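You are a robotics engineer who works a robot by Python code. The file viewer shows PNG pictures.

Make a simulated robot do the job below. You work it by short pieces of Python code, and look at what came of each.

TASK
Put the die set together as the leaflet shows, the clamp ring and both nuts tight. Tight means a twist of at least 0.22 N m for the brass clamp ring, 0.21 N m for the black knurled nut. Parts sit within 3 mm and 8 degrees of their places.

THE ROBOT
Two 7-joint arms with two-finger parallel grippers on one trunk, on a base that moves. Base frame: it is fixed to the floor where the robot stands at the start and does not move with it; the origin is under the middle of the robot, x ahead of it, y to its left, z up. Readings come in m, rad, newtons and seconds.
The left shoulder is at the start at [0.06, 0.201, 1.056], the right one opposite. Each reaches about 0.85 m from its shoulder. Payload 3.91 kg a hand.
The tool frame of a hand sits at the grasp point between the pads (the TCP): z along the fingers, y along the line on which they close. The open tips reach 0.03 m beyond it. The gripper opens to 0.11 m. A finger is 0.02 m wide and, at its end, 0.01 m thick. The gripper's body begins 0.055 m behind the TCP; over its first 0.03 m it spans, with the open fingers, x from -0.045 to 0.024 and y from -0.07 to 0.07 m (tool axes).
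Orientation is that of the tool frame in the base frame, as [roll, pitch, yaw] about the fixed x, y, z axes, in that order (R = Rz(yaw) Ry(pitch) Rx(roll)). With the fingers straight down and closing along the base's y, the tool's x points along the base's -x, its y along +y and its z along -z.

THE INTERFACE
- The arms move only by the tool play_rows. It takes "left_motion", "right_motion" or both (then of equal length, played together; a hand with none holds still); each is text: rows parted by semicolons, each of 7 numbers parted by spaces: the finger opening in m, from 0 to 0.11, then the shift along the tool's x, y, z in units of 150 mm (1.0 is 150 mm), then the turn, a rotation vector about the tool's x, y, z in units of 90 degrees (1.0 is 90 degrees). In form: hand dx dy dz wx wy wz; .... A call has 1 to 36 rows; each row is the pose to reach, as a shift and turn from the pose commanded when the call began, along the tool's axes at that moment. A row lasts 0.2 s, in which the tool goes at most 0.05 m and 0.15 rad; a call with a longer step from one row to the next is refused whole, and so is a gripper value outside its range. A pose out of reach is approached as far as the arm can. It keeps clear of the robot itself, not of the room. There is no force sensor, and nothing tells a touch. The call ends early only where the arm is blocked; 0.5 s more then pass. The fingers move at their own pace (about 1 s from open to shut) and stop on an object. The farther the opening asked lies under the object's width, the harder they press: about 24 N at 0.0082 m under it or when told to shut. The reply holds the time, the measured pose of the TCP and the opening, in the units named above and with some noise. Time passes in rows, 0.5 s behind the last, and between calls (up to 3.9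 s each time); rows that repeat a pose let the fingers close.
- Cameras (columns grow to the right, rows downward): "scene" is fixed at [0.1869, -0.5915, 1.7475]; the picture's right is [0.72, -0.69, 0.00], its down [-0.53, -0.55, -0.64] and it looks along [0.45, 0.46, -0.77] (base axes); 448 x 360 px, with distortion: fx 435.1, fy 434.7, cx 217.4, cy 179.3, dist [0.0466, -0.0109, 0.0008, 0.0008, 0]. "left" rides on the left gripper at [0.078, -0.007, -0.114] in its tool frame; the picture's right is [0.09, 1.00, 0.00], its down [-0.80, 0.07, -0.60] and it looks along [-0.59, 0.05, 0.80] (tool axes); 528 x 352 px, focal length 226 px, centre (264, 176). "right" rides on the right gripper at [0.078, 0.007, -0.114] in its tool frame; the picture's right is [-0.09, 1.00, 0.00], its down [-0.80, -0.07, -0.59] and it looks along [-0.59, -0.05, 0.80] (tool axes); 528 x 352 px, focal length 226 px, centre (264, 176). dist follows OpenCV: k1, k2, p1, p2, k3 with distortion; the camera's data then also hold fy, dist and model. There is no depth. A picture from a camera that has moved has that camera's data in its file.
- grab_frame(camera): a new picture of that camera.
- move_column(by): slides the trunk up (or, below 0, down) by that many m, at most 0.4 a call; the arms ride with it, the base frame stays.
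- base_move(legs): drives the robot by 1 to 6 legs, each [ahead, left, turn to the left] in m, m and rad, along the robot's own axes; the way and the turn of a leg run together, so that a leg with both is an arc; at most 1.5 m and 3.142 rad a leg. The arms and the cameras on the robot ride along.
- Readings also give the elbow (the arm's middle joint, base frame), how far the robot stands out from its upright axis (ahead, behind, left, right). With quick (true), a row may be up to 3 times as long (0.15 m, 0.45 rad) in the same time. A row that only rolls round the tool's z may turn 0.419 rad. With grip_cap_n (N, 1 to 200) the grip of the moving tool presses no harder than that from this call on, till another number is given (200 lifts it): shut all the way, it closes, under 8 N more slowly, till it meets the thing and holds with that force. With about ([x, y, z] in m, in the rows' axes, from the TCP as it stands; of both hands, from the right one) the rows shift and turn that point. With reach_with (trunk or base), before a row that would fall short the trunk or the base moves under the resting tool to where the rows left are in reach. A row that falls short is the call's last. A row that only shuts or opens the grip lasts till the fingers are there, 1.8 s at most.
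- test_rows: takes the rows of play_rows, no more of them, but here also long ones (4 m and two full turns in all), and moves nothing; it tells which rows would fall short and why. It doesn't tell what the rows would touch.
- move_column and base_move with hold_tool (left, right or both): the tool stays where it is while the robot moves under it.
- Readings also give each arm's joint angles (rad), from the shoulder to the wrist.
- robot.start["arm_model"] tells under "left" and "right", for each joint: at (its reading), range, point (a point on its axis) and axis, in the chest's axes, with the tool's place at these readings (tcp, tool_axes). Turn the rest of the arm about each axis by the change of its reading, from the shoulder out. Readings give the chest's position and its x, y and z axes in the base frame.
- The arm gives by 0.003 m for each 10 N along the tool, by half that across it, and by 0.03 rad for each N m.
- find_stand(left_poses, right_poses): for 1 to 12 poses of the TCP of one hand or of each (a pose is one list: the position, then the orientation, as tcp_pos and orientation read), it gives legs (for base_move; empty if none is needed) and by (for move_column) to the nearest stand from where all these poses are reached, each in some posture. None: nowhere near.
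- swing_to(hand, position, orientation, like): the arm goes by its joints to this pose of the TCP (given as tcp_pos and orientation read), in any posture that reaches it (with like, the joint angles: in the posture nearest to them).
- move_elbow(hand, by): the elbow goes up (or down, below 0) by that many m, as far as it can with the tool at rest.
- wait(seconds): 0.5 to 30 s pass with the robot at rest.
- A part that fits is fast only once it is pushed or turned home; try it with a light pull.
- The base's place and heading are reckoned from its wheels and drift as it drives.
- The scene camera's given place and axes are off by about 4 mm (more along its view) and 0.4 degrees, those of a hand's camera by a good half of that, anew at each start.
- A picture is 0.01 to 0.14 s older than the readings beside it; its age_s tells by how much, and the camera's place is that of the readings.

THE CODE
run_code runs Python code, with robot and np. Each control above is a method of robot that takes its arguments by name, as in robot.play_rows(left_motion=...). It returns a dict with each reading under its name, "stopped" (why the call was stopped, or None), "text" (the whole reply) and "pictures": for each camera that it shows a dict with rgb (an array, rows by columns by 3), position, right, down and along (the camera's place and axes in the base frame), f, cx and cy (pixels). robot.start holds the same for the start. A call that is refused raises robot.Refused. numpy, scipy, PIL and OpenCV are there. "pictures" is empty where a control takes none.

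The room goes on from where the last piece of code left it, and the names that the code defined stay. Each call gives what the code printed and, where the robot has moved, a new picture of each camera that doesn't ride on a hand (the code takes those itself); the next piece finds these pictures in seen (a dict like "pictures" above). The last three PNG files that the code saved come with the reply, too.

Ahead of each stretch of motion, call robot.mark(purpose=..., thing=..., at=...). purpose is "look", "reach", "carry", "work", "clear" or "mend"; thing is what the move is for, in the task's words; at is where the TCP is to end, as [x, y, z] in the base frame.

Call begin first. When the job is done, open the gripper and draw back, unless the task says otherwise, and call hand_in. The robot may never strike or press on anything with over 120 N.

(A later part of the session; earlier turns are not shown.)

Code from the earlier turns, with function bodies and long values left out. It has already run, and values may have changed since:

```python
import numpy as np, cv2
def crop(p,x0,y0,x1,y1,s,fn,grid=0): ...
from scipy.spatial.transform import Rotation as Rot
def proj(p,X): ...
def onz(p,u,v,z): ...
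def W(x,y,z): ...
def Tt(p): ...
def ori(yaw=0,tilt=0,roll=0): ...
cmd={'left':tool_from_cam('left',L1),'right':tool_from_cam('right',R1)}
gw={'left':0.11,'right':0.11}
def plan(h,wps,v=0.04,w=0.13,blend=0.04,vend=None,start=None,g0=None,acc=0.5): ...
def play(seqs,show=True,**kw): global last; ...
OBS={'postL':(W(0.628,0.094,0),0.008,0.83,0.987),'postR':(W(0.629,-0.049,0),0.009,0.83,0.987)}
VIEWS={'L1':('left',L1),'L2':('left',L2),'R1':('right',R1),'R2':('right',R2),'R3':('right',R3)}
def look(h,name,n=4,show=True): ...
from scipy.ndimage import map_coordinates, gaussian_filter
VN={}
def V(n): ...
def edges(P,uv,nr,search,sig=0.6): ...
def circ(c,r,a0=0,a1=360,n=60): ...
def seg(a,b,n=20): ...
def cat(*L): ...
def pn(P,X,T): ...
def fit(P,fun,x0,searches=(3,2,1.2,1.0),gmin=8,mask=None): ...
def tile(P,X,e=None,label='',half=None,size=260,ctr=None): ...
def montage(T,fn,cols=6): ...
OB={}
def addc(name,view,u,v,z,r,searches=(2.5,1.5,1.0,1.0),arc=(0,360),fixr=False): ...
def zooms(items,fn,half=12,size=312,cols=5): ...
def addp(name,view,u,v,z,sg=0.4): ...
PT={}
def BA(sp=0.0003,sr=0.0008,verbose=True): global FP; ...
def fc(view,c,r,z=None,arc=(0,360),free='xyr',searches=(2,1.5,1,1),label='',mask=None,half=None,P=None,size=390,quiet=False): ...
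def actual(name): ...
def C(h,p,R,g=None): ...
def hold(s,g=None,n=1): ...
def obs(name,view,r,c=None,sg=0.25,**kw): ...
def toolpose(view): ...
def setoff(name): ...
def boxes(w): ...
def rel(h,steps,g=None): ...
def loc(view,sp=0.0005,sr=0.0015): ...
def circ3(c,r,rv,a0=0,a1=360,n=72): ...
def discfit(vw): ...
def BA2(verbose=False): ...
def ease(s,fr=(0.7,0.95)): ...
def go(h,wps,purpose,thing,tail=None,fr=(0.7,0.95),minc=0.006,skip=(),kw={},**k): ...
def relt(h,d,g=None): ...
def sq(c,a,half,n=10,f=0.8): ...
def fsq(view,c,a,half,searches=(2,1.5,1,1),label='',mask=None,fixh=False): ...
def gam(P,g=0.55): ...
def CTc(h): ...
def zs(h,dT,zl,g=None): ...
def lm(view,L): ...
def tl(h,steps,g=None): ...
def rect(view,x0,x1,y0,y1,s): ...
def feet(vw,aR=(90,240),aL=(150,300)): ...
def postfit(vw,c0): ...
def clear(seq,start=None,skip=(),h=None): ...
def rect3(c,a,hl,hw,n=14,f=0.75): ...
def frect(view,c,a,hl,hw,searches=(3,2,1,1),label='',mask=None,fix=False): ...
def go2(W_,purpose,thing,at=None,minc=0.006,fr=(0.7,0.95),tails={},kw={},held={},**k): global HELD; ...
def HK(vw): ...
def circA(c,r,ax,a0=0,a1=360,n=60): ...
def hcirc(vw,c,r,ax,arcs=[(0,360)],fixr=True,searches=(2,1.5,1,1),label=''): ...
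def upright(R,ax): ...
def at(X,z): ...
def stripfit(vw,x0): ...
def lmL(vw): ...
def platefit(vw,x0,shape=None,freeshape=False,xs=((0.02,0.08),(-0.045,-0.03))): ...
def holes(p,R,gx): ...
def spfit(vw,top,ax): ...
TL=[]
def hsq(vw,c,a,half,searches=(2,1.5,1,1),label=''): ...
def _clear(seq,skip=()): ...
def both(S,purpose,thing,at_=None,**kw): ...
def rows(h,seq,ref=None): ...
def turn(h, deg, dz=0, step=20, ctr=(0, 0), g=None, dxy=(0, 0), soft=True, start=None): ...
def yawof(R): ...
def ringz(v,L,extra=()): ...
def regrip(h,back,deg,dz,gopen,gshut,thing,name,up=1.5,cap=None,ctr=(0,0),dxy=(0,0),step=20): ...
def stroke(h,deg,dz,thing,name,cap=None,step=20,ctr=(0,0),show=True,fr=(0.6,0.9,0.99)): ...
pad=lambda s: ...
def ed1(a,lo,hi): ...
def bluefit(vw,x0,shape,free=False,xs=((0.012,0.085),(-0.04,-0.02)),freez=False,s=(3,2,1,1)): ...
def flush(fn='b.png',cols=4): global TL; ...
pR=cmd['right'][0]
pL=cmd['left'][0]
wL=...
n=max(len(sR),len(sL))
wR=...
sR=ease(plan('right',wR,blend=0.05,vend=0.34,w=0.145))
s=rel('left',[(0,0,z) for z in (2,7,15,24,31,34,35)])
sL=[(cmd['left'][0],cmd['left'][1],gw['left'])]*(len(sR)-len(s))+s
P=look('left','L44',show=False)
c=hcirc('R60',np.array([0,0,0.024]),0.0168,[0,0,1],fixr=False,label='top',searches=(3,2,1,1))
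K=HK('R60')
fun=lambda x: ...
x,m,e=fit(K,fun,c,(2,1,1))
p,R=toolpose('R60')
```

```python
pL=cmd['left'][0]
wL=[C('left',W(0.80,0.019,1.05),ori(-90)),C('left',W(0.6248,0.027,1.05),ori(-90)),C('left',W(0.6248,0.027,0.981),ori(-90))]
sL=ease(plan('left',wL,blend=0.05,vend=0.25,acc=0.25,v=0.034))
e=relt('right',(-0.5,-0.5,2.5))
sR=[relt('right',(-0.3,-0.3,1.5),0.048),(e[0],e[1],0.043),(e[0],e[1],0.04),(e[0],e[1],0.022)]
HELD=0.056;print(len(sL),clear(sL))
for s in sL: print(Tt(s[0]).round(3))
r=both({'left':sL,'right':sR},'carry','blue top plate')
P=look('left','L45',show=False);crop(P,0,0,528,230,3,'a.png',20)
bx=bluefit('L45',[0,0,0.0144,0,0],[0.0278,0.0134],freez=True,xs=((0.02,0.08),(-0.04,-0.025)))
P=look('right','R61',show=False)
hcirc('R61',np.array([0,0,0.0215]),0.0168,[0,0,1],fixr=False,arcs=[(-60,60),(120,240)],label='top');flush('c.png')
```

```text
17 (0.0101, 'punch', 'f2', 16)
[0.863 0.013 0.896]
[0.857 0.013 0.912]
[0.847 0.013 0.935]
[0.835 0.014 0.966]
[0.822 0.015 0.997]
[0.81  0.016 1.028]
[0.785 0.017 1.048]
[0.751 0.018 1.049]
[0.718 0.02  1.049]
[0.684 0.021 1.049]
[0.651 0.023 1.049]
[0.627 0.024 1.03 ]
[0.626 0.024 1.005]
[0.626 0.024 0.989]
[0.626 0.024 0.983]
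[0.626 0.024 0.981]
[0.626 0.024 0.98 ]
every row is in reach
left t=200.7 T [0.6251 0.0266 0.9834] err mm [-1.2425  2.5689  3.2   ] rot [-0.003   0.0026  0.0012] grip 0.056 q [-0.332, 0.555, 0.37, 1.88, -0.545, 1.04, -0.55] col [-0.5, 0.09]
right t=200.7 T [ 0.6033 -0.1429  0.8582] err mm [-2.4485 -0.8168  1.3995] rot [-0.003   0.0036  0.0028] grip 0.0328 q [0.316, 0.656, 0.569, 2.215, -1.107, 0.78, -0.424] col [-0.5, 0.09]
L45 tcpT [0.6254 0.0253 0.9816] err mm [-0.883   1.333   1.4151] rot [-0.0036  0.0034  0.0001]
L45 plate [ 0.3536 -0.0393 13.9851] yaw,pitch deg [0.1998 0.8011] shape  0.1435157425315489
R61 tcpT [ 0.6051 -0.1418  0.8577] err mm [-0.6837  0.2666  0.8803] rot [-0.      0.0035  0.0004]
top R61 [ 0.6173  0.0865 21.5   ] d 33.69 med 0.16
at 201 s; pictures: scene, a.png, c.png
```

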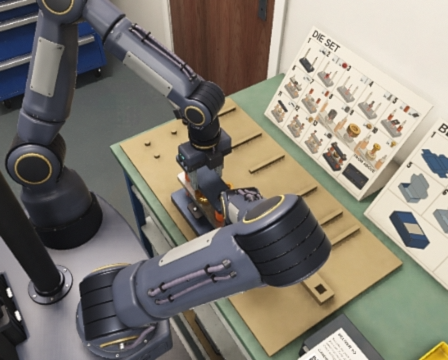

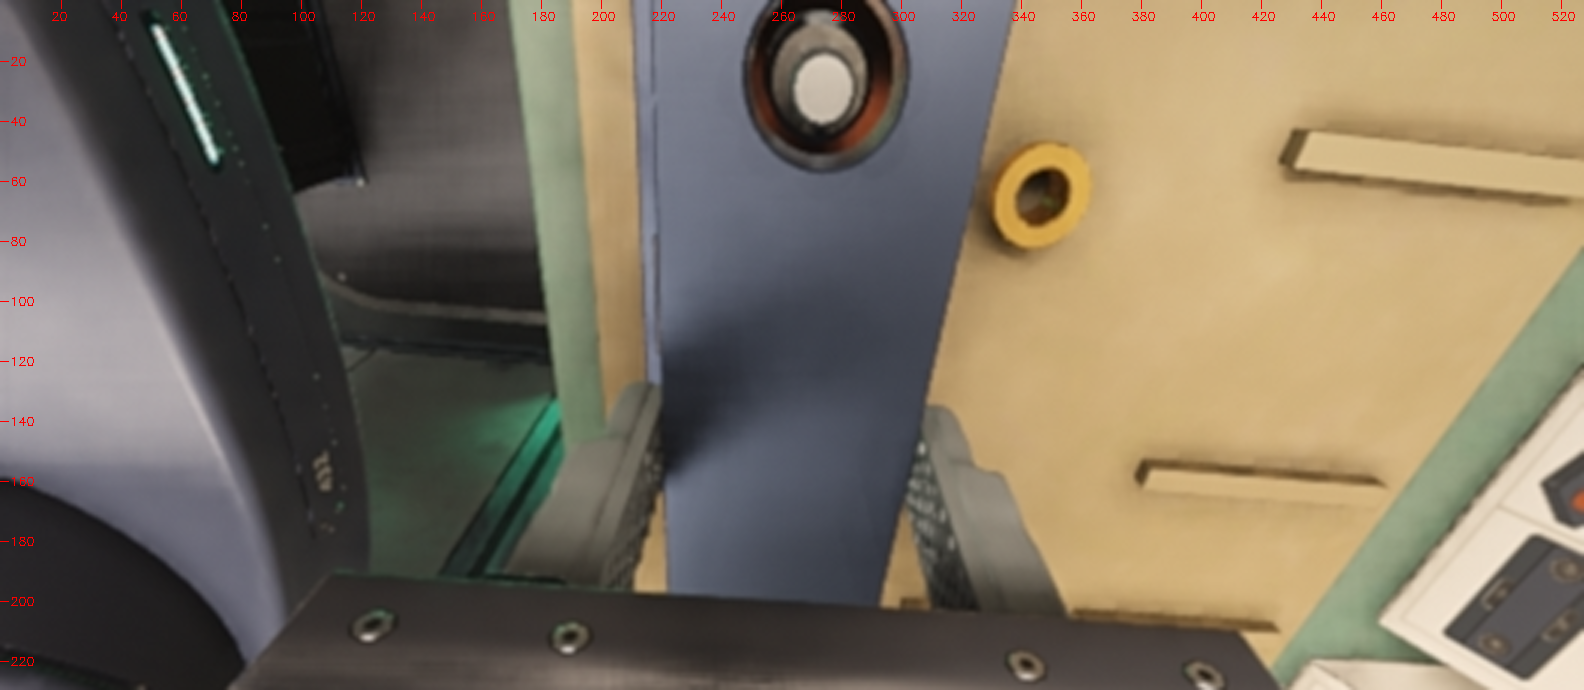

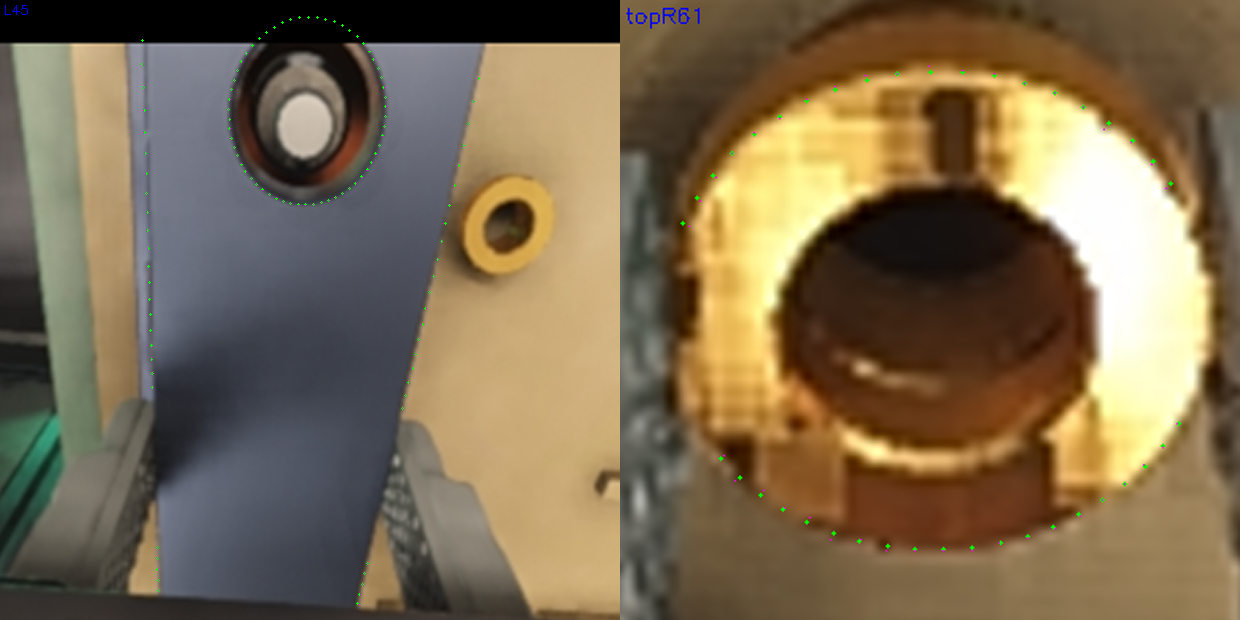

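```python
def blue_check(v,bx,xs=((0.02,0.08),(-0.04,-0.025))):
    for k in [k for k in OB if k[1]==v]: OB.pop(k)
    VN.pop(v,None)
    obs('poL',v,0.004,free='xyr',searches=(3,2,1,1),quiet=True,sg=0.12);obs('bush1',v,0.0168,searches=(3,2,1,1),quiet=True)
    loc(v,0.0008,0.0015);p,R=toolpose(v);P=VIEWS[v][1]
    print(v,'vis tcp',Tt(p),'err',Tt(p-P['cmd'][0])*1000,'rot',Tt(Rot.from_matrix(R@P['cmd'][1].T).as_rotvec())*1000)
    Pv=V(v)
    # die base near edge
    fun=lambda x:seg(W(x[0]+x[1]*(0.02-0.0268),0.02,0.8372),W(x[0]+x[1]*(0.12-0.0268),0.12,0.8372),40)
    best=None
    for x0 in (0.5745,0.5725,0.5765,0.5785):
        x,m,e=fit(Pv,fun,[x0,0],(2,1,1),gmin=6);print('  base edge x %.4f slope %.4f med %.2f n %d'%(x[0],x[1],m,len(e)))
    TL.append(tile(Pv,fun(x)[0],e,'base',size=390))
    M=Rot.from_rotvec([0,bx[4]*10,bx[3]*10]).as_matrix()
    for n,s in(('poL',1),('poR',-1)):
        X=p+R@(bx[:3]+M@np.array([s*0.072,0,0]));print(n,'post - hole',(Tt(at(PT[n],X[2])-X)*1000)[:2],'top z %.4f'%X[2])
    return p,R
P=look('left','L45',n=8,show=False)
bx=bluefit('L45',[0,0,0.0144,0,0],[0.0278,0.0134],freez=True,xs=((0.02,0.08),(-0.04,-0.025)))
bx0=bluefit('L44',[0,0,0.0144,0,0],[0.0278,0.0134],freez=True,xs=((0.02,0.08),(-0.04,-0.025)));TL.clear()
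p,R=blue_check('L45',bx0)
fc('L45',at(PT['poL'],0.9676),0.0075,free='xyr',label='shoulder')
fc('L45',at(PT['poL'],0.9676),0.0134,free='xy',label='hole')
flush(cols=5)
crop(P,200,0,340,70,11,'a.png',5)
print(Tt(PT['poL']),Tt(PT['poR']))
```

```text
L45 tcpT [0.6254 0.0253 0.9816] err mm [-0.883   1.333   1.4151] rot [-0.0036  0.0034  0.0001]
L45 plate [ 0.351  -0.0342 14.004 ] yaw,pitch deg [0.2009 0.7869] shape  0.14433250263552036
L44 plate [ 0.3841  0.0495 14.3499] yaw,pitch deg [0.1561 0.644 ] shape  0.12820971717684995
   d mm [ 0.06 -1.37  0.  ]
   d mm [-0.89 -1.24  0.  ]
loc L45 [ 0.1912  1.4043  0.8179 -0.2875 -1.8711  0.2191] res [-0.2 -0.1  1.2  0.3]
L45 vis tcp [0.6253 0.0267 0.9824] err [-0.9505  2.7483  2.2304] rot [-3.5332  1.483   0.3479]
  base edge x 0.5743 slope 0.0151 med 0.12 n 34
  base edge x 0.5707 slope 0.0050 med 0.18 n 34
  base edge x 0.5743 slope 0.0153 med 0.13 n 34
  base edge x 0.5767 slope 0.0046 med 0.14 n 34
poL post - hole [-0.9496 -0.3918] top z 0.9688
poR post - hole [-0.9209 -0.2255] top z 0.9674
shoulder L45 T [0.6246 0.0988 0.9676] d 15.11 med 0.12
hole L45 T [0.6256 0.0988 0.9676] d 26.80 med 0.19
[0.6246 0.0987 0.985 ] [ 0.6244 -0.0451  0.985 ]
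at 201 s; pictures: b.png, a.png
```

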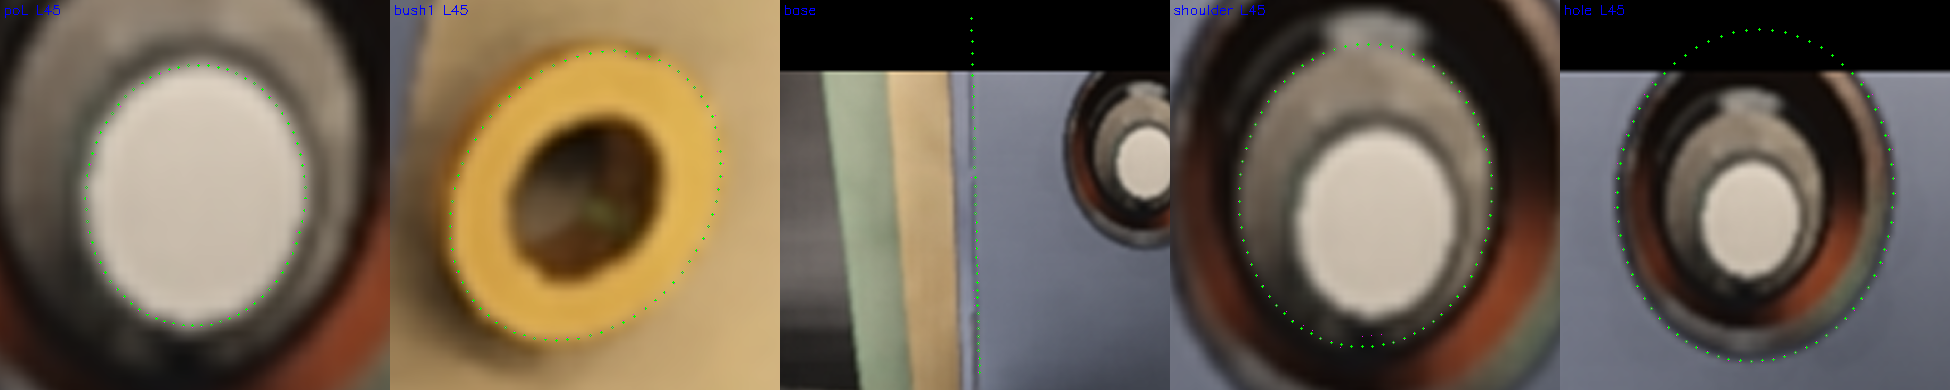

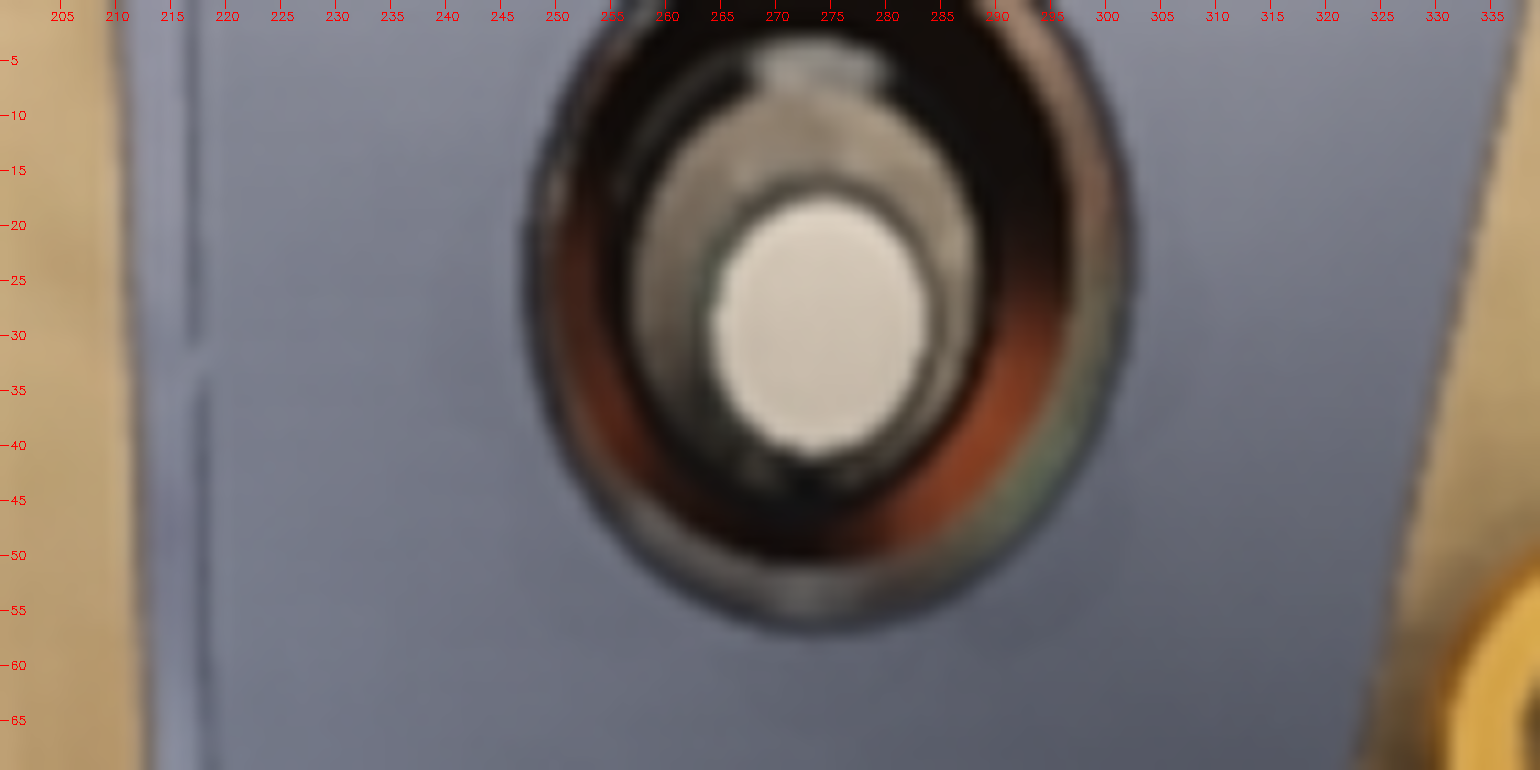

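```python
def line(v,x0,z,y0,y1,s=(2,1,1),gmin=6,lab=''):
    Pv=V(v);fun=lambda x:seg(W(x[0]+x[1]*(y0-0.0268),y0,z),W(x[0]+x[1]*(y1-0.0268),y1,z),50)
    x,m,e=fit(Pv,fun,[x0,0],s,gmin=gmin);print(v,lab,'x %.4f slope %.4f med %.2f n %d'%(x[0],x[1],m,len(e)));TL.append(tile(Pv,fun(x)[0],e,lab+v,size=390));return x
Pv=V('L45')
for u,v_,z in [(211,30,0.8372),(214,100,0.8372),(192,30,0.8126),(198,100,0.8126),(173,30,0.804),(181,100,0.804)]: print(u,v_,Tt(onz(Pv,u,v_,z)))
for v in ['R57','R58','R59']:
    line(v,0.5715,0.8372,-0.06,0.11,s=(3,2,1,1),lab='base')
line('L45',0.5707,0.8372,0.0,0.12,lab='base')
for v in ['R57','R58']:
    Pv=V(v);print(Tt(onz(Pv,100,30,0.8126)),Tt(onz(Pv,200,15,0.8126)))
flush()
```

```text
211 30 [0.5697 0.084  0.8372]
214 100 [0.5698 0.0157 0.8372]
192 30 [0.5449 0.0802 0.8126]
198 100 [0.545  0.0055 0.8126]
173 30 [0.5218 0.0775 0.804 ]
181 100 [0.5207 0.0005 0.804 ]
R57 base x 0.5696 slope 0.0033 med 0.30 n 50
R58 base x 0.5697 slope 0.0091 med 0.37 n 50
R59 base x 0.5701 slope 0.0093 med 0.39 n 50
L45 base x 0.5703 slope -0.0127 med 0.20 n 44
[ 0.545  -0.1435  0.8126] [ 0.5449 -0.0336  0.8126]
[ 0.5444 -0.1341  0.8126] [ 0.5443 -0.03    0.8126]
at 201 s; pictures: b.png
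```

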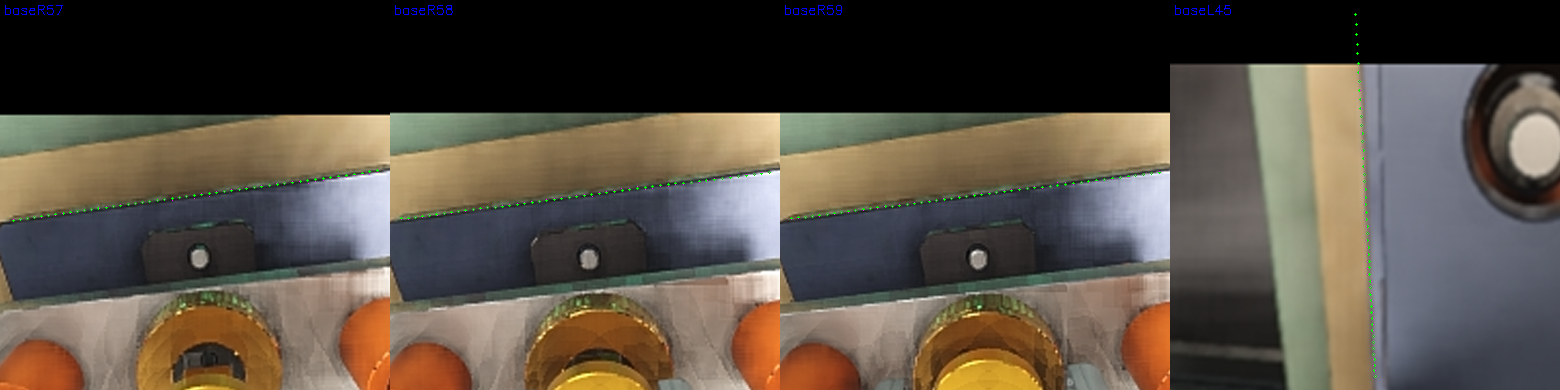

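```python
def cline(v,x0,z,y0,y1,ch,w=4,lab='',n=60):
    Pv=V(v);im=ch(Pv['rgb']);X,T=seg(W(x0,y0,z),W(x0,y1,z),n);uv,nr=pn(Pv,X,T);pts=[]
    s=np.linspace(-w,w,8*w+1)
    for q,nn in zip(uv,nr):
        Q=q+np.outer(s,nn)
        if Q[:,1].min()<1 or Q[:,0].min()<1 or Q[:,0].max()>526: continue
        a=map_coordinates(im,[Q[:,1],Q[:,0]],order=1);lo,hi=a[:4].mean(),a[-4:].mean()
        f=np.clip((a-hi)/(lo-hi),-.2,1.2);e=-w+f.mean()*2*w
        pts.append(Tt(onz(Pv,*(q+e*nn),z)))
    pts=np.array(pts);k=np.polyfit(pts[:,1]-0.0268,pts[:,0],1);res=pts[:,0]-np.polyval(k,pts[:,1]-0.0268)
    print(v,lab,'x %.4f slope %.4f rms %.2f n %d'%(k[1],k[0],res.std()*1000,len(pts)));return k
RB=lambda a:(a[...,0]-a[...,2])/(a.sum(-1)+1);RG=lambda a:(a[...,0]-a[...,1])/(a.sum(-1)+1)
cline('L45',0.5697,0.8372,0.0,0.11,RB,w=3,lab='base')
cline('L45',0.545,0.8126,-0.04,0.11,RG,lab='board')
cline('L45',0.6533,0.9681,0.035,0.11,RB,lab='plate far')
for v in ['R57','R58','R59']:
    cline(v,0.545,0.8126,-0.2,-0.01,RG,lab='board')
    cline(v,0.5697,0.8372,-0.06,0.11,RB,w=4,lab='base')
cline('L44',0.8638+0.0278+0.002,0.8735,0.025,0.09,RB,lab='plate far',w=6);cline('L44',0.8638-0.0278+0.002,0.8735,0.025,0.09,RB,lab='plate near',w=6)
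p,R=toolpose('L44');print(Tt(R[:,0]))
p,R=toolpose('L45');print(Tt(R[:,0]))
```

```text
L45 base x 0.5697 slope 0.0069 rms 0.10 n 58
L45 board x 0.5448 slope 0.0030 rms 0.16 n 57
L45 plate far x 0.6529 slope 0.0046 rms 0.22 n 60
R57 board x 0.5447 slope 0.0007 rms 0.07 n 60
R57 base x 0.5694 slope -0.0013 rms 0.30 n 60
R58 board x 0.5444 slope 0.0005 rms 0.08 n 60
R58 base x 0.5692 slope -0.0016 rms 0.22 n 60
R59 board x 0.5449 slope 0.0018 rms 0.07 n 60
R59 base x 0.5695 slope -0.0011 rms 0.26 n 60
L44 plate far x 0.8941 slope 0.0073 rms 0.12 n 60
L44 plate near x 0.8392 slope -0.0018 rms 0.19 n 60
[-0.0008  1.     -0.0013]
[-0.0013  1.     -0.0015]
at 201 s; pictures: none, as the robot has not moved
```

```python
def relr(h,steps,g=None):
    p0,R0_=cmd[h]; return [(p0+W(*np.array(d[:3])/1000.),Rot.from_rotvec([0,0,d[3]/1000.]).as_matrix()@R0_,gw[h] if g is None else g) for d in steps]
sL=relr('left',[(-0.3,-0.05,-1.5,-0.5),(-0.7,-0.15,-4,-1),(-0.95,-0.2,-6.5,-1.5),(-0.95,-0.2,-8.5,-1.5),(-0.95,-0.2,-9.3,-1.5)])
pR=cmd['right'][0]
wR=[(at(pR,0.90),None,None),C('right',W(0.618,-0.145,1.0),ori(90)),C('right',W(0.6244,-0.138,1.06),ori(90))]
sR=ease(plan('right',wR,blend=0.05,vend=0.34))
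HELD=0.034;print(len(sR),clear(sR))
r=both({'left':sL,'right':sR},'carry','blue top plate')
P=look('right','R62',n=8,show=False);crop(P,0,0,528,230,3,'a.png',20)
P=look('left','L46',n=8,show=False)
bx=bluefit('L46',[0,0,0.0144,0,0],[0.0278,0.0134],freez=True,xs=((0.02,0.08),(-0.04,-0.025)));TL.clear()
p,R=blue_check('L46',bx0)
fc('L46',at(PT['poL'],0.9676),0.0075,free='xyr',label='shoulder')
fc('L46',at(PT['poL'],0.9588),0.0134,free='xyr',label='hole');flush(cols=5)
cline('L46',0.5697,0.8372,0.0,0.11,RB,w=3,lab='base');cline('L46',0.545,0.8126,-0.04,0.11,RG,lab='board');cline('L46',0.6523,0.9588,0.035,0.11,RB,lab='plate far')
```

```text
9 (0.034, 'spR', 'motor', 0)
every row is in reach
left t=203.0 T [0.6245 0.0274 0.9739] err mm [-0.8528  3.5789  3.    ] rot [-0.003   0.0026  0.0027] grip 0.056 q [-0.332, 0.569, 0.361, 1.892, -0.559, 1.016, -0.541] col [-0.5, 0.09]
right t=203.0 T [ 0.6248 -0.1399  1.0592] err mm [-1.1019 -0.8812 -0.1   ] rot [-0.003   0.0036  0.0028] grip 0.0328 q [0.408, 0.26, 0.908, 1.911, -0.532, 1.293, -0.857] col [-0.5, 0.09]
R62 tcpT [ 0.6247 -0.1378  1.0592] err mm [-1.2172  1.1847 -0.1213] rot [-0.0002  0.0023  0.003 ]
L46 tcpT [0.6244 0.0261 0.9735] err mm [-0.9819  2.2955  2.5841] rot [-0.0032  0.0033  0.0016]
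L46 plate [ 0.2472  0.0256 14.3738] yaw,pitch deg [0.1698 1.0648] shape  0.1371885869276256
   d mm [ 0.08 -1.19  0.  ]
   d mm [-0.33 -1.32  0.  ]
loc L46 [ 0.1714  1.2049  0.2732  0.3281 -0.9395  0.4425] res [-0.1 -0.   0.6 -0.2]
L46 vis tcp [0.6243 0.0273 0.9738] err [-1.0346  3.5122  2.8556] rot [-2.697   2.4512  2.0172]
  base edge x 0.5736 slope 0.0302 med 0.19 n 33
  base edge x 0.5703 slope 0.0034 med 0.20 n 34
  base edge x 0.5765 slope -0.0161 med 0.43 n 33
  base edge x 0.5768 slope 0.0067 med 0.14 n 31
poL post - hole [ 0.1097 -0.9671] top z 0.9602
poR post - hole [ 0.1158 -0.802 ] top z 0.9586
shoulder L46 T [0.6245 0.0988 0.9676] d 14.91 med 0.24
hole L46 T [0.6246 0.0995 0.9588] d 27.31 med 0.13
L46 base x 0.5694 slope 0.0056 rms 0.09 n 58
L46 board x 0.5442 slope 0.0051 rms 0.34 n 58
L46 plate far x 0.6520 slope 0.0032 rms 0.17 n 60
at 203 s; pictures: scene, a.png, b.png
```

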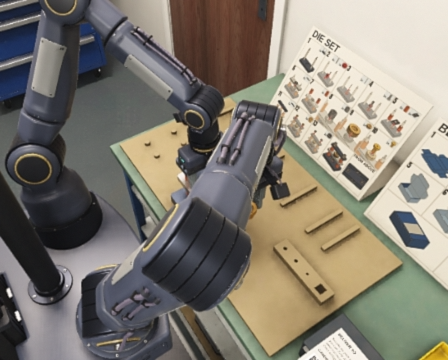

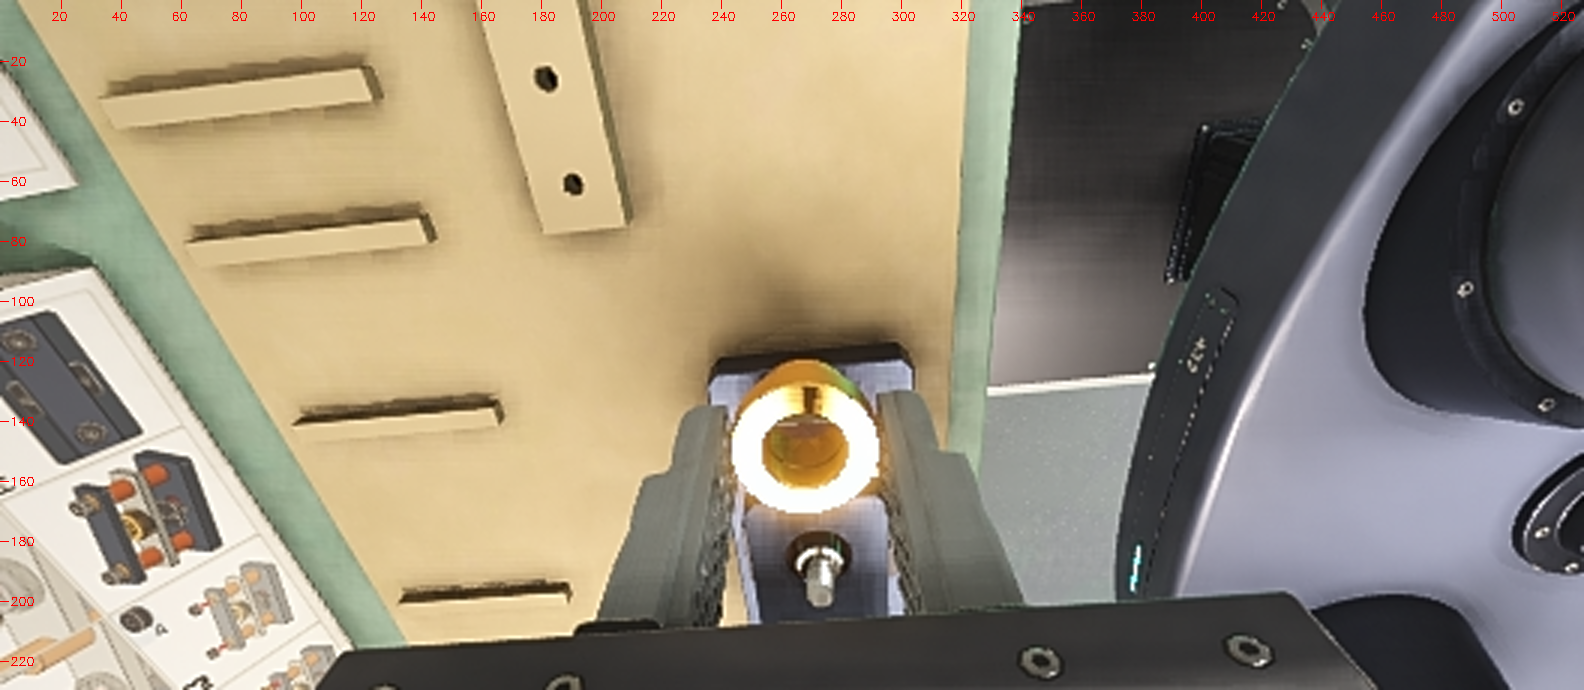

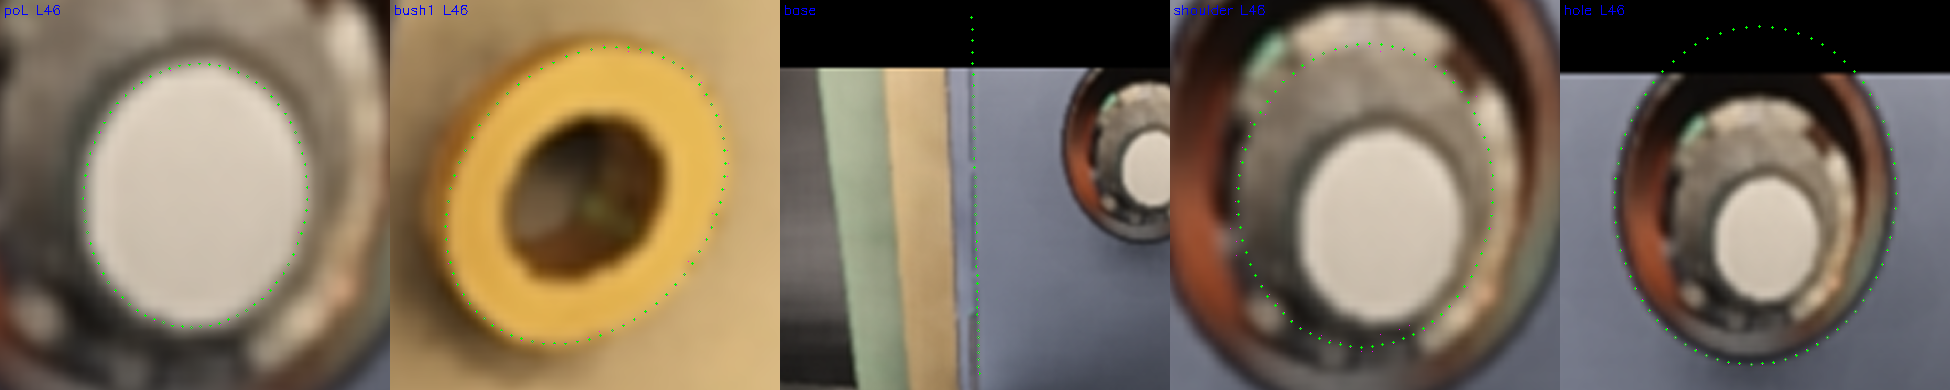

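```python
v='R62'
for k in [k for k in OB if k[1]==v]: OB.pop(k)
VN.pop(v,None)
obs('poR',v,0.004,free='xy',searches=(2,1,1),quiet=True,sg=0.15)
obs('p2H',v,0.004,searches=(3,2,1,1),quiet=True)
loc(v,0.0008,0.0015)
fc(v,at(PT['poR'],0.9592),0.0134,free='xyr',arc=[(-10,10),(170,370)],label='hole')
fc(v,at(PT['poR'],0.9592),0.0134,free='xy',arc=[(150,390)],label='hole')
fc(v,at(PT['poR'],0.9661),0.009,free='xy',arc=[(170,370)],label='post')
flush(cols=5)
P=VIEWS[v][1];crop(P,245,165,300,210,22,'a.png',5)
Pv=V(v)
for X in [at(PT['poR'],0.9592),at(PT['poR'],0.9676),at(PT['poR'],0.9853)]: print(proj(Pv,X),proj(Pv,X+W(0.001,0,0))-proj(Pv,X))
print(np.round(P['rgb'][180:192,259:287].mean(2)).astype(int))
```

```text
d mm [1.15 0.04 0.  ]
   d mm [1.4  0.37 0.  ]
loc R62 [-1.1532 -0.0076  0.1876 -0.0532  0.7198 -0.3508] res [ 0.   0.2  0.3 -0.3]
hole R62 T [ 0.6245 -0.0442  0.9592] d 26.83 med 0.11
hole R62 T [ 0.6245 -0.0442  0.9592] d 26.80 med 0.12
post R62 T [ 0.6242 -0.0458  0.9661] d 18.00 med 0.12
[[272.5234 184.6252]] [[-0.8269  0.0583]]
[[272.7327 189.0974]] [[-0.8479  0.0588]]
[[273.2104 199.3046]] [[-0.8958  0.0599]]
[[ 89  89  86  95  89  47  42  58  45  45  48  47  48  48  49  49  51  48  65  39  80  33  47 107 113 115 120 122]
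 [ 86  86  86  91  60  30  41  60  57  42  40  37  45  47  45  49  51  42  58  35  91  36  31  45  84 106 109 110]
 [ 81  80  88  67  48  30  40  69  58  27  61  71 122 119  66 135 142  78  64  29 107  37  36  41  69 113 113 111]
 [ 79  80  80  56  47  38  31  49  57  89 234 253 250 189 110 255 255 255 224  88 105  35  34  40  45 113 108 100]
 [ 76  70  65  54  44  37  25  42 142 255 253 252 215 150  77 191 254 255 255 255 155  33  28  39  44  99 114 105]
 [ 75  71  61  52  41  31  27 136 254 254 187  77 102  57  56  62 131 125 255 245 255  82  19  35  42 101 113 101]
 [ 71  66  57  44  40  24  71 254 254 131  46  44 102  82 118 143 127 100 204 200 239 200  50  30  35  98 111 100]
 [ 71  65  65  36  36  29 124 255 187  44  27 105 100  97 160 255 251 170 197 112 205 233  61  27  50  85  98  90]
 [ 60  52  57  40  31  27 126 255  81  19  54  97  87  92 144 255 214 119 132  98 160  97  22  25  61  90  89  83]
 [ 60  51  53  49  25  23  94 244  60  20  70  97 124 117 184 255 255 158 103 118 124  48  19  31  62  80  82  77]
 [ 58  50  50  45  38  26  25  88  22  26 109 116 113 114 180 255 255 189  92  91 110  45  25  49  55  71  78  72]
 [ 57  53  54  48  46  43  26  45  53  28 117 118 120 122 177 255 255 246 130  87  63  31  47  50  58  65  67  64]]
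at 203 s; pictures: b.png, a.png
```

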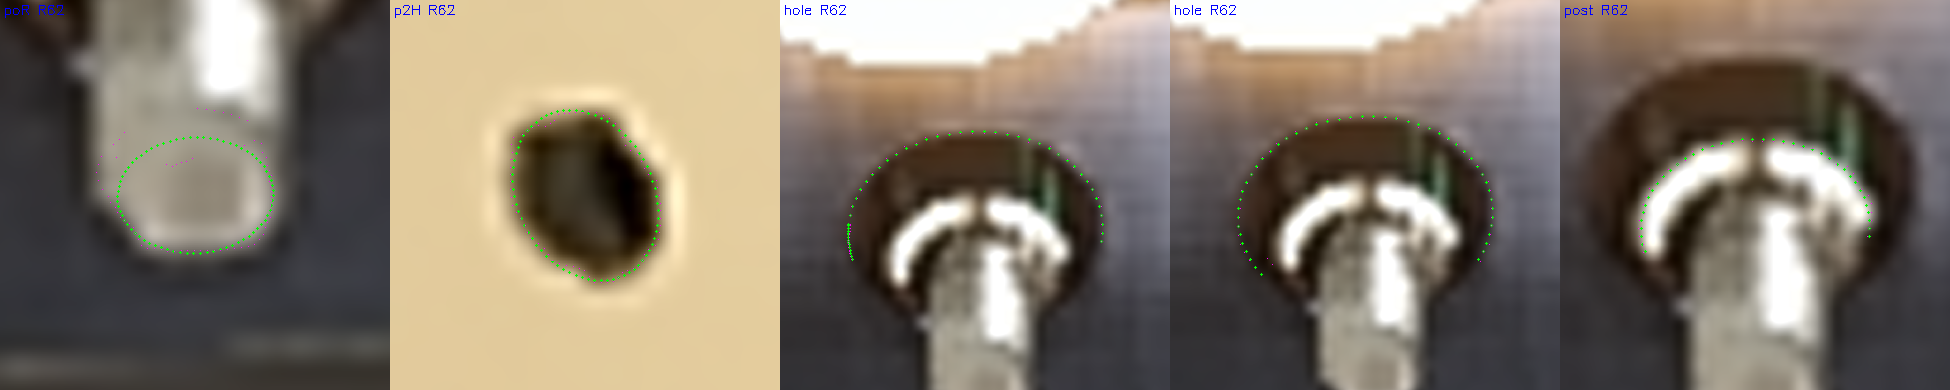

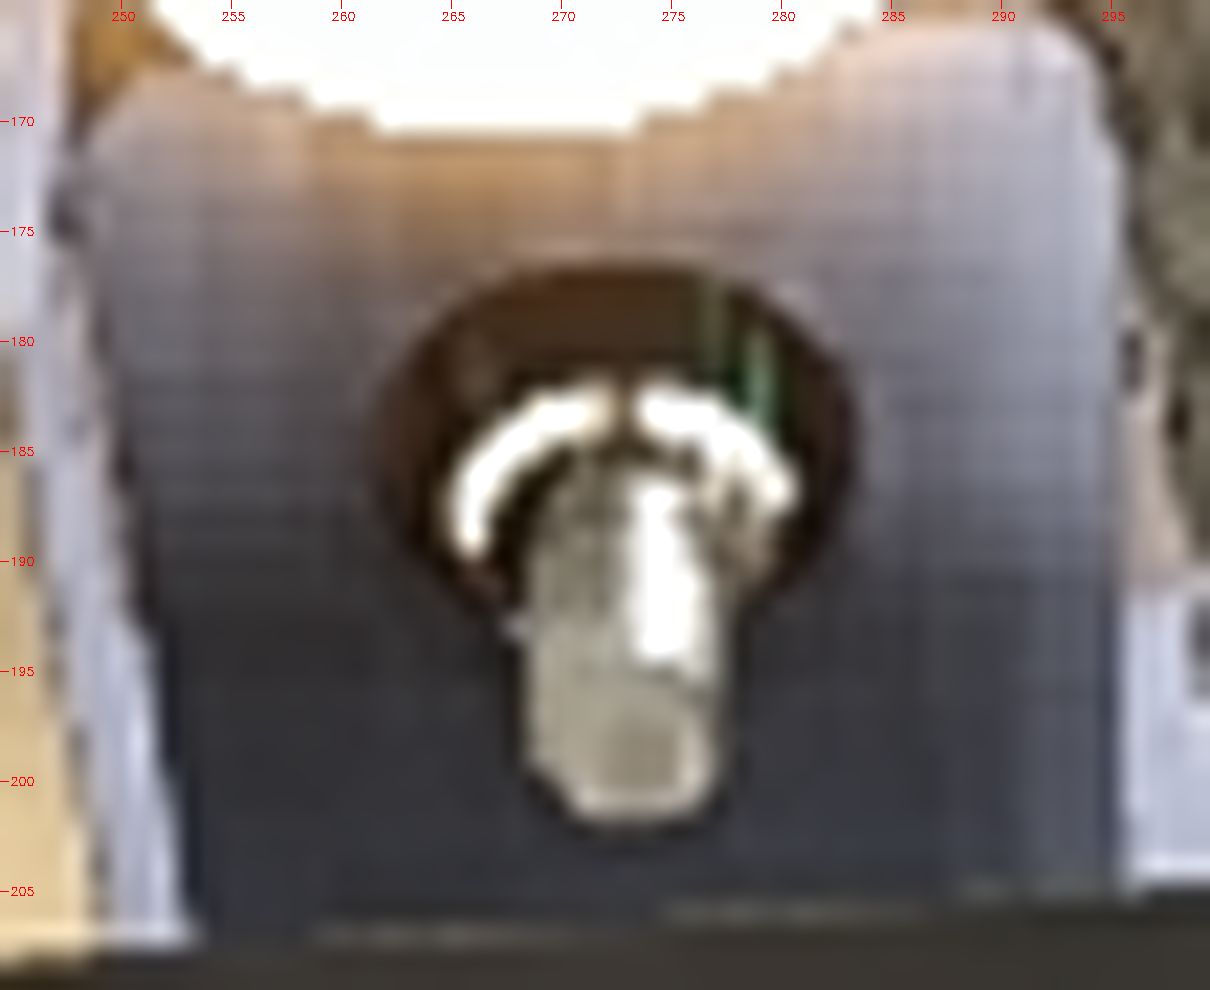

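```python
robot.mark(purpose='carry',thing='blue top plate',at=W(0.6245,0.0268,0.973).tolist())
r=play({'left':rel('left',[(0,-0.6,0),(0,-0.9,-0.3),(0,-0.9,-1.3)])})
P=look('left','L47',n=8,show=False)
bx=bluefit('L47',[0,0,0.0144,0,0],[0.0278,0.0134],freez=True,xs=((0.02,0.08),(-0.04,-0.025)));TL.clear()
p,R=blue_check('L47',bx0)
fc('L47',at(PT['poL'],0.9676),0.0075,free='xyr',label='shoulder')
fc('L47',at(PT['poL'],0.9592),0.0134,free='xyr',label='hole')
def holeR(v,z=0.9592):
    for k in [k for k in OB if k[1]==v]: OB.pop(k)
    VN.pop(v,None)
    obs('poR',v,0.004,free='xy',searches=(2,1,1),quiet=True,sg=0.15);obs('p2H',v,0.004,searches=(3,2,1,1),quiet=True);loc(v,0.0008,0.0015)
    fc(v,at(PT['poR'],z),0.0134,free='xy',arc=[(150,390)],label='hole');fc(v,at(PT['poR'],0.9661),0.009,free='xy',arc=[(170,370)],label='post')
look('right','R63',n=8,show=False);holeR('R63');flush(cols=5)
```

```text
left t=203.6 T [0.6243 0.0272 0.9739] err mm [-1.0307  4.3434  4.3   ] rot [-0.003   0.0026  0.0027] grip 0.056 q [-0.333, 0.569, 0.361, 1.892, -0.559, 1.016, -0.538] col [-0.5, 0.09]
L47 tcpT [0.6243 0.026  0.9735] err mm [-1.0932  3.0614  3.9188] rot [-0.0023  0.0032  0.002 ]
L47 plate [ 0.2676  0.0173 14.3246] yaw,pitch deg [0.1717 1.0195] shape  0.1527183419908109
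   d mm [ 0.1  -1.22  0.  ]
   d mm [-0.33 -1.36  0.  ]
loc L47 [ 0.164   1.24    0.2854  0.3512 -0.9917  0.4706] res [-0.1 -0.   0.6 -0.2]
L47 vis tcp [0.6242 0.0272 0.9738] err [-1.1595  4.3112  4.2025] rot [-1.8187  2.2753  2.4755]
  base edge x 0.5741 slope 0.0203 med 0.18 n 33
  base edge x 0.5732 slope -0.0416 med 0.58 n 34
  base edge x 0.5765 slope -0.0180 med 0.40 n 32
  base edge x 0.5767 slope 0.0070 med 0.12 n 32
poL post - hole [ 0.2654 -0.878 ] top z 0.9603
poR post - hole [ 0.2054 -0.7142] top z 0.9586
shoulder L47 T [0.6245 0.0987 0.9676] d 14.92 med 0.17
hole L47 T [0.6244 0.0995 0.9592] d 27.25 med 0.14
R63 tcpT [ 0.6247 -0.1375  1.0591] err mm [-1.2435  1.4671 -0.2281] rot [-0.0003  0.0022  0.0029]
   d mm [0.48 0.49 0.  ]
   d mm [1.16 0.28 0.  ]
loc R63 [-0.5123 -0.0569 -0.3732  0.1665  1.0431 -0.7022] res [-0.2  0.   0.7 -0.2]
hole R63 T [ 0.6245 -0.0442  0.9592] d 26.80 med 0.13
post R63 T [ 0.6246 -0.0458  0.9661] d 18.00 med 0.14
at 204 s; pictures: scene, b.png
```

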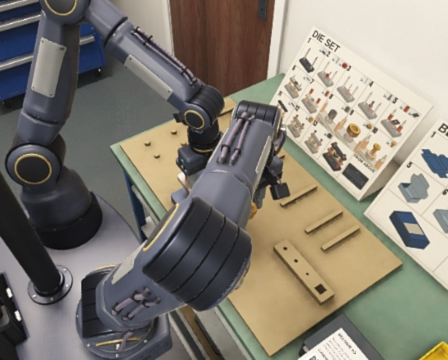

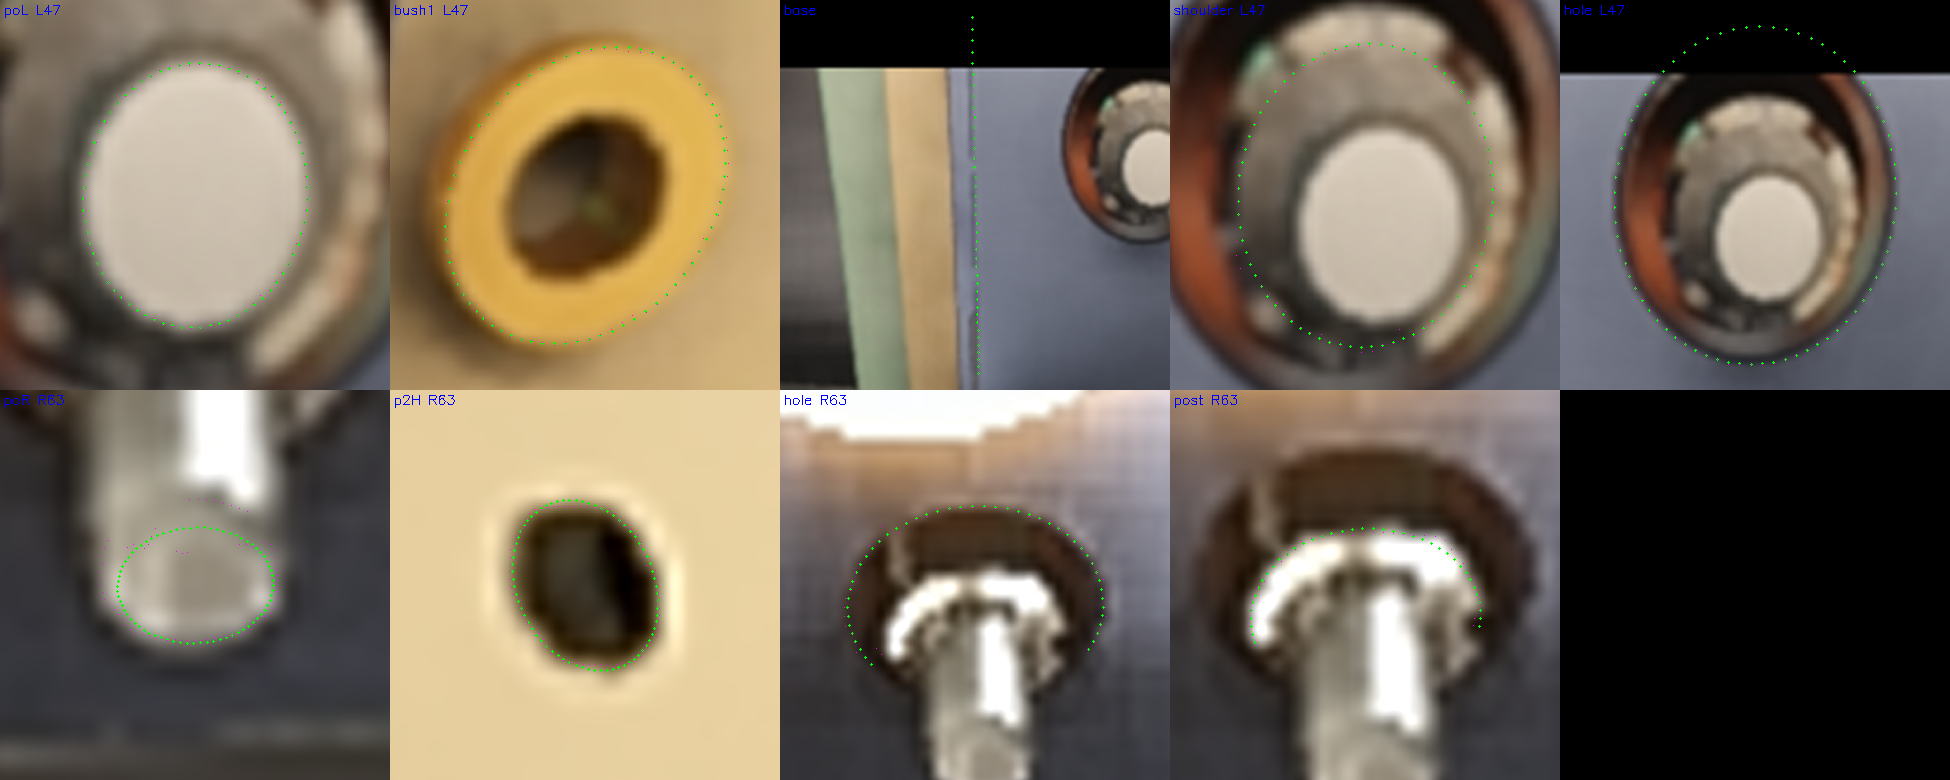

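```python
r=play({'left':rel('left',[(0.1,0,1.6),(0.1,0,2.6)])})
def blueL(v):
    P=look('left',v,n=8,show=False)
    for k in [k for k in OB if k[1]==v]: OB.pop(k)
    VN.pop(v,None)
    obs('poL',v,0.004,free='xyr',searches=(3,2,1,1),quiet=True,sg=0.12);obs('bush1',v,0.0168,searches=(3,2,1,1),quiet=True)
    loc(v,0.0008,0.0015);p,R=toolpose(v)
    print(v,'vis tcp',Tt(p),'err',Tt(p-P['cmd'][0])*1000,'rot',Tt(Rot.from_matrix(R@P['cmd'][1].T).as_rotvec())*1000)
    fc(v,at(PT['poL'],0.9676),0.0075,free='xyr',label='shoulder')
    fc(v,at(PT['poL'],0.9594),0.0134,free='xyr',label='hole')
    fc(v,at(PT['poL'],0.9594),0.0134,free='xy',label='hole')
blueL('L48');look('right','R64',n=8,show=False);holeR('R64');flush(cols=5)
```

```text
left t=204.2 T [0.6247 0.0275 0.9737] err mm [-0.7749  4.6143  1.5   ] rot [-0.003   0.0026  0.0027] grip 0.056 q [-0.333, 0.569, 0.361, 1.892, -0.559, 1.016, -0.538] col [-0.5, 0.09]
L48 tcpT [0.6243 0.0264 0.9714] err mm [-1.1369  3.4852 -0.769 ] rot [-0.001   0.0011  0.0016]
   d mm [ 0.16 -0.59  0.  ]
   d mm [-0.57 -0.35  0.  ]
loc L48 [-0.0585  0.6531  0.7092 -0.6254 -1.3272  0.0194] res [-0.1 -0.1  0.8  0.5]
L48 vis tcp [0.6241 0.027  0.9721] err [-1.3116  4.1149 -0.0614] rot [-1.3983 -0.3553  1.6182]
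shoulder L48 T [0.6245 0.0988 0.9676] d 14.79 med 0.17
hole L48 T [0.6244 0.0994 0.9594] d 26.88 med 0.13
hole L48 T [0.6244 0.0994 0.9594] d 26.80 med 0.13
R64 tcpT [ 0.6248 -0.1377  1.0588] err mm [-1.0629  1.3201 -0.5228] rot [-0.0001  0.0026  0.0029]
   d mm [0.63 0.42 0.  ]
   d mm [1.11 0.15 0.  ]
loc R64 [-0.6179  0.0274 -0.362   0.1721  0.7744 -0.3799] res [-0.1 -0.   0.5 -0.1]
hole R64 T [ 0.6243 -0.0446  0.9592] d 26.80 med 0.14
post R64 T [ 0.6246 -0.0458  0.9661] d 18.00 med 0.12
at 204 s; pictures: scene, b.png
```

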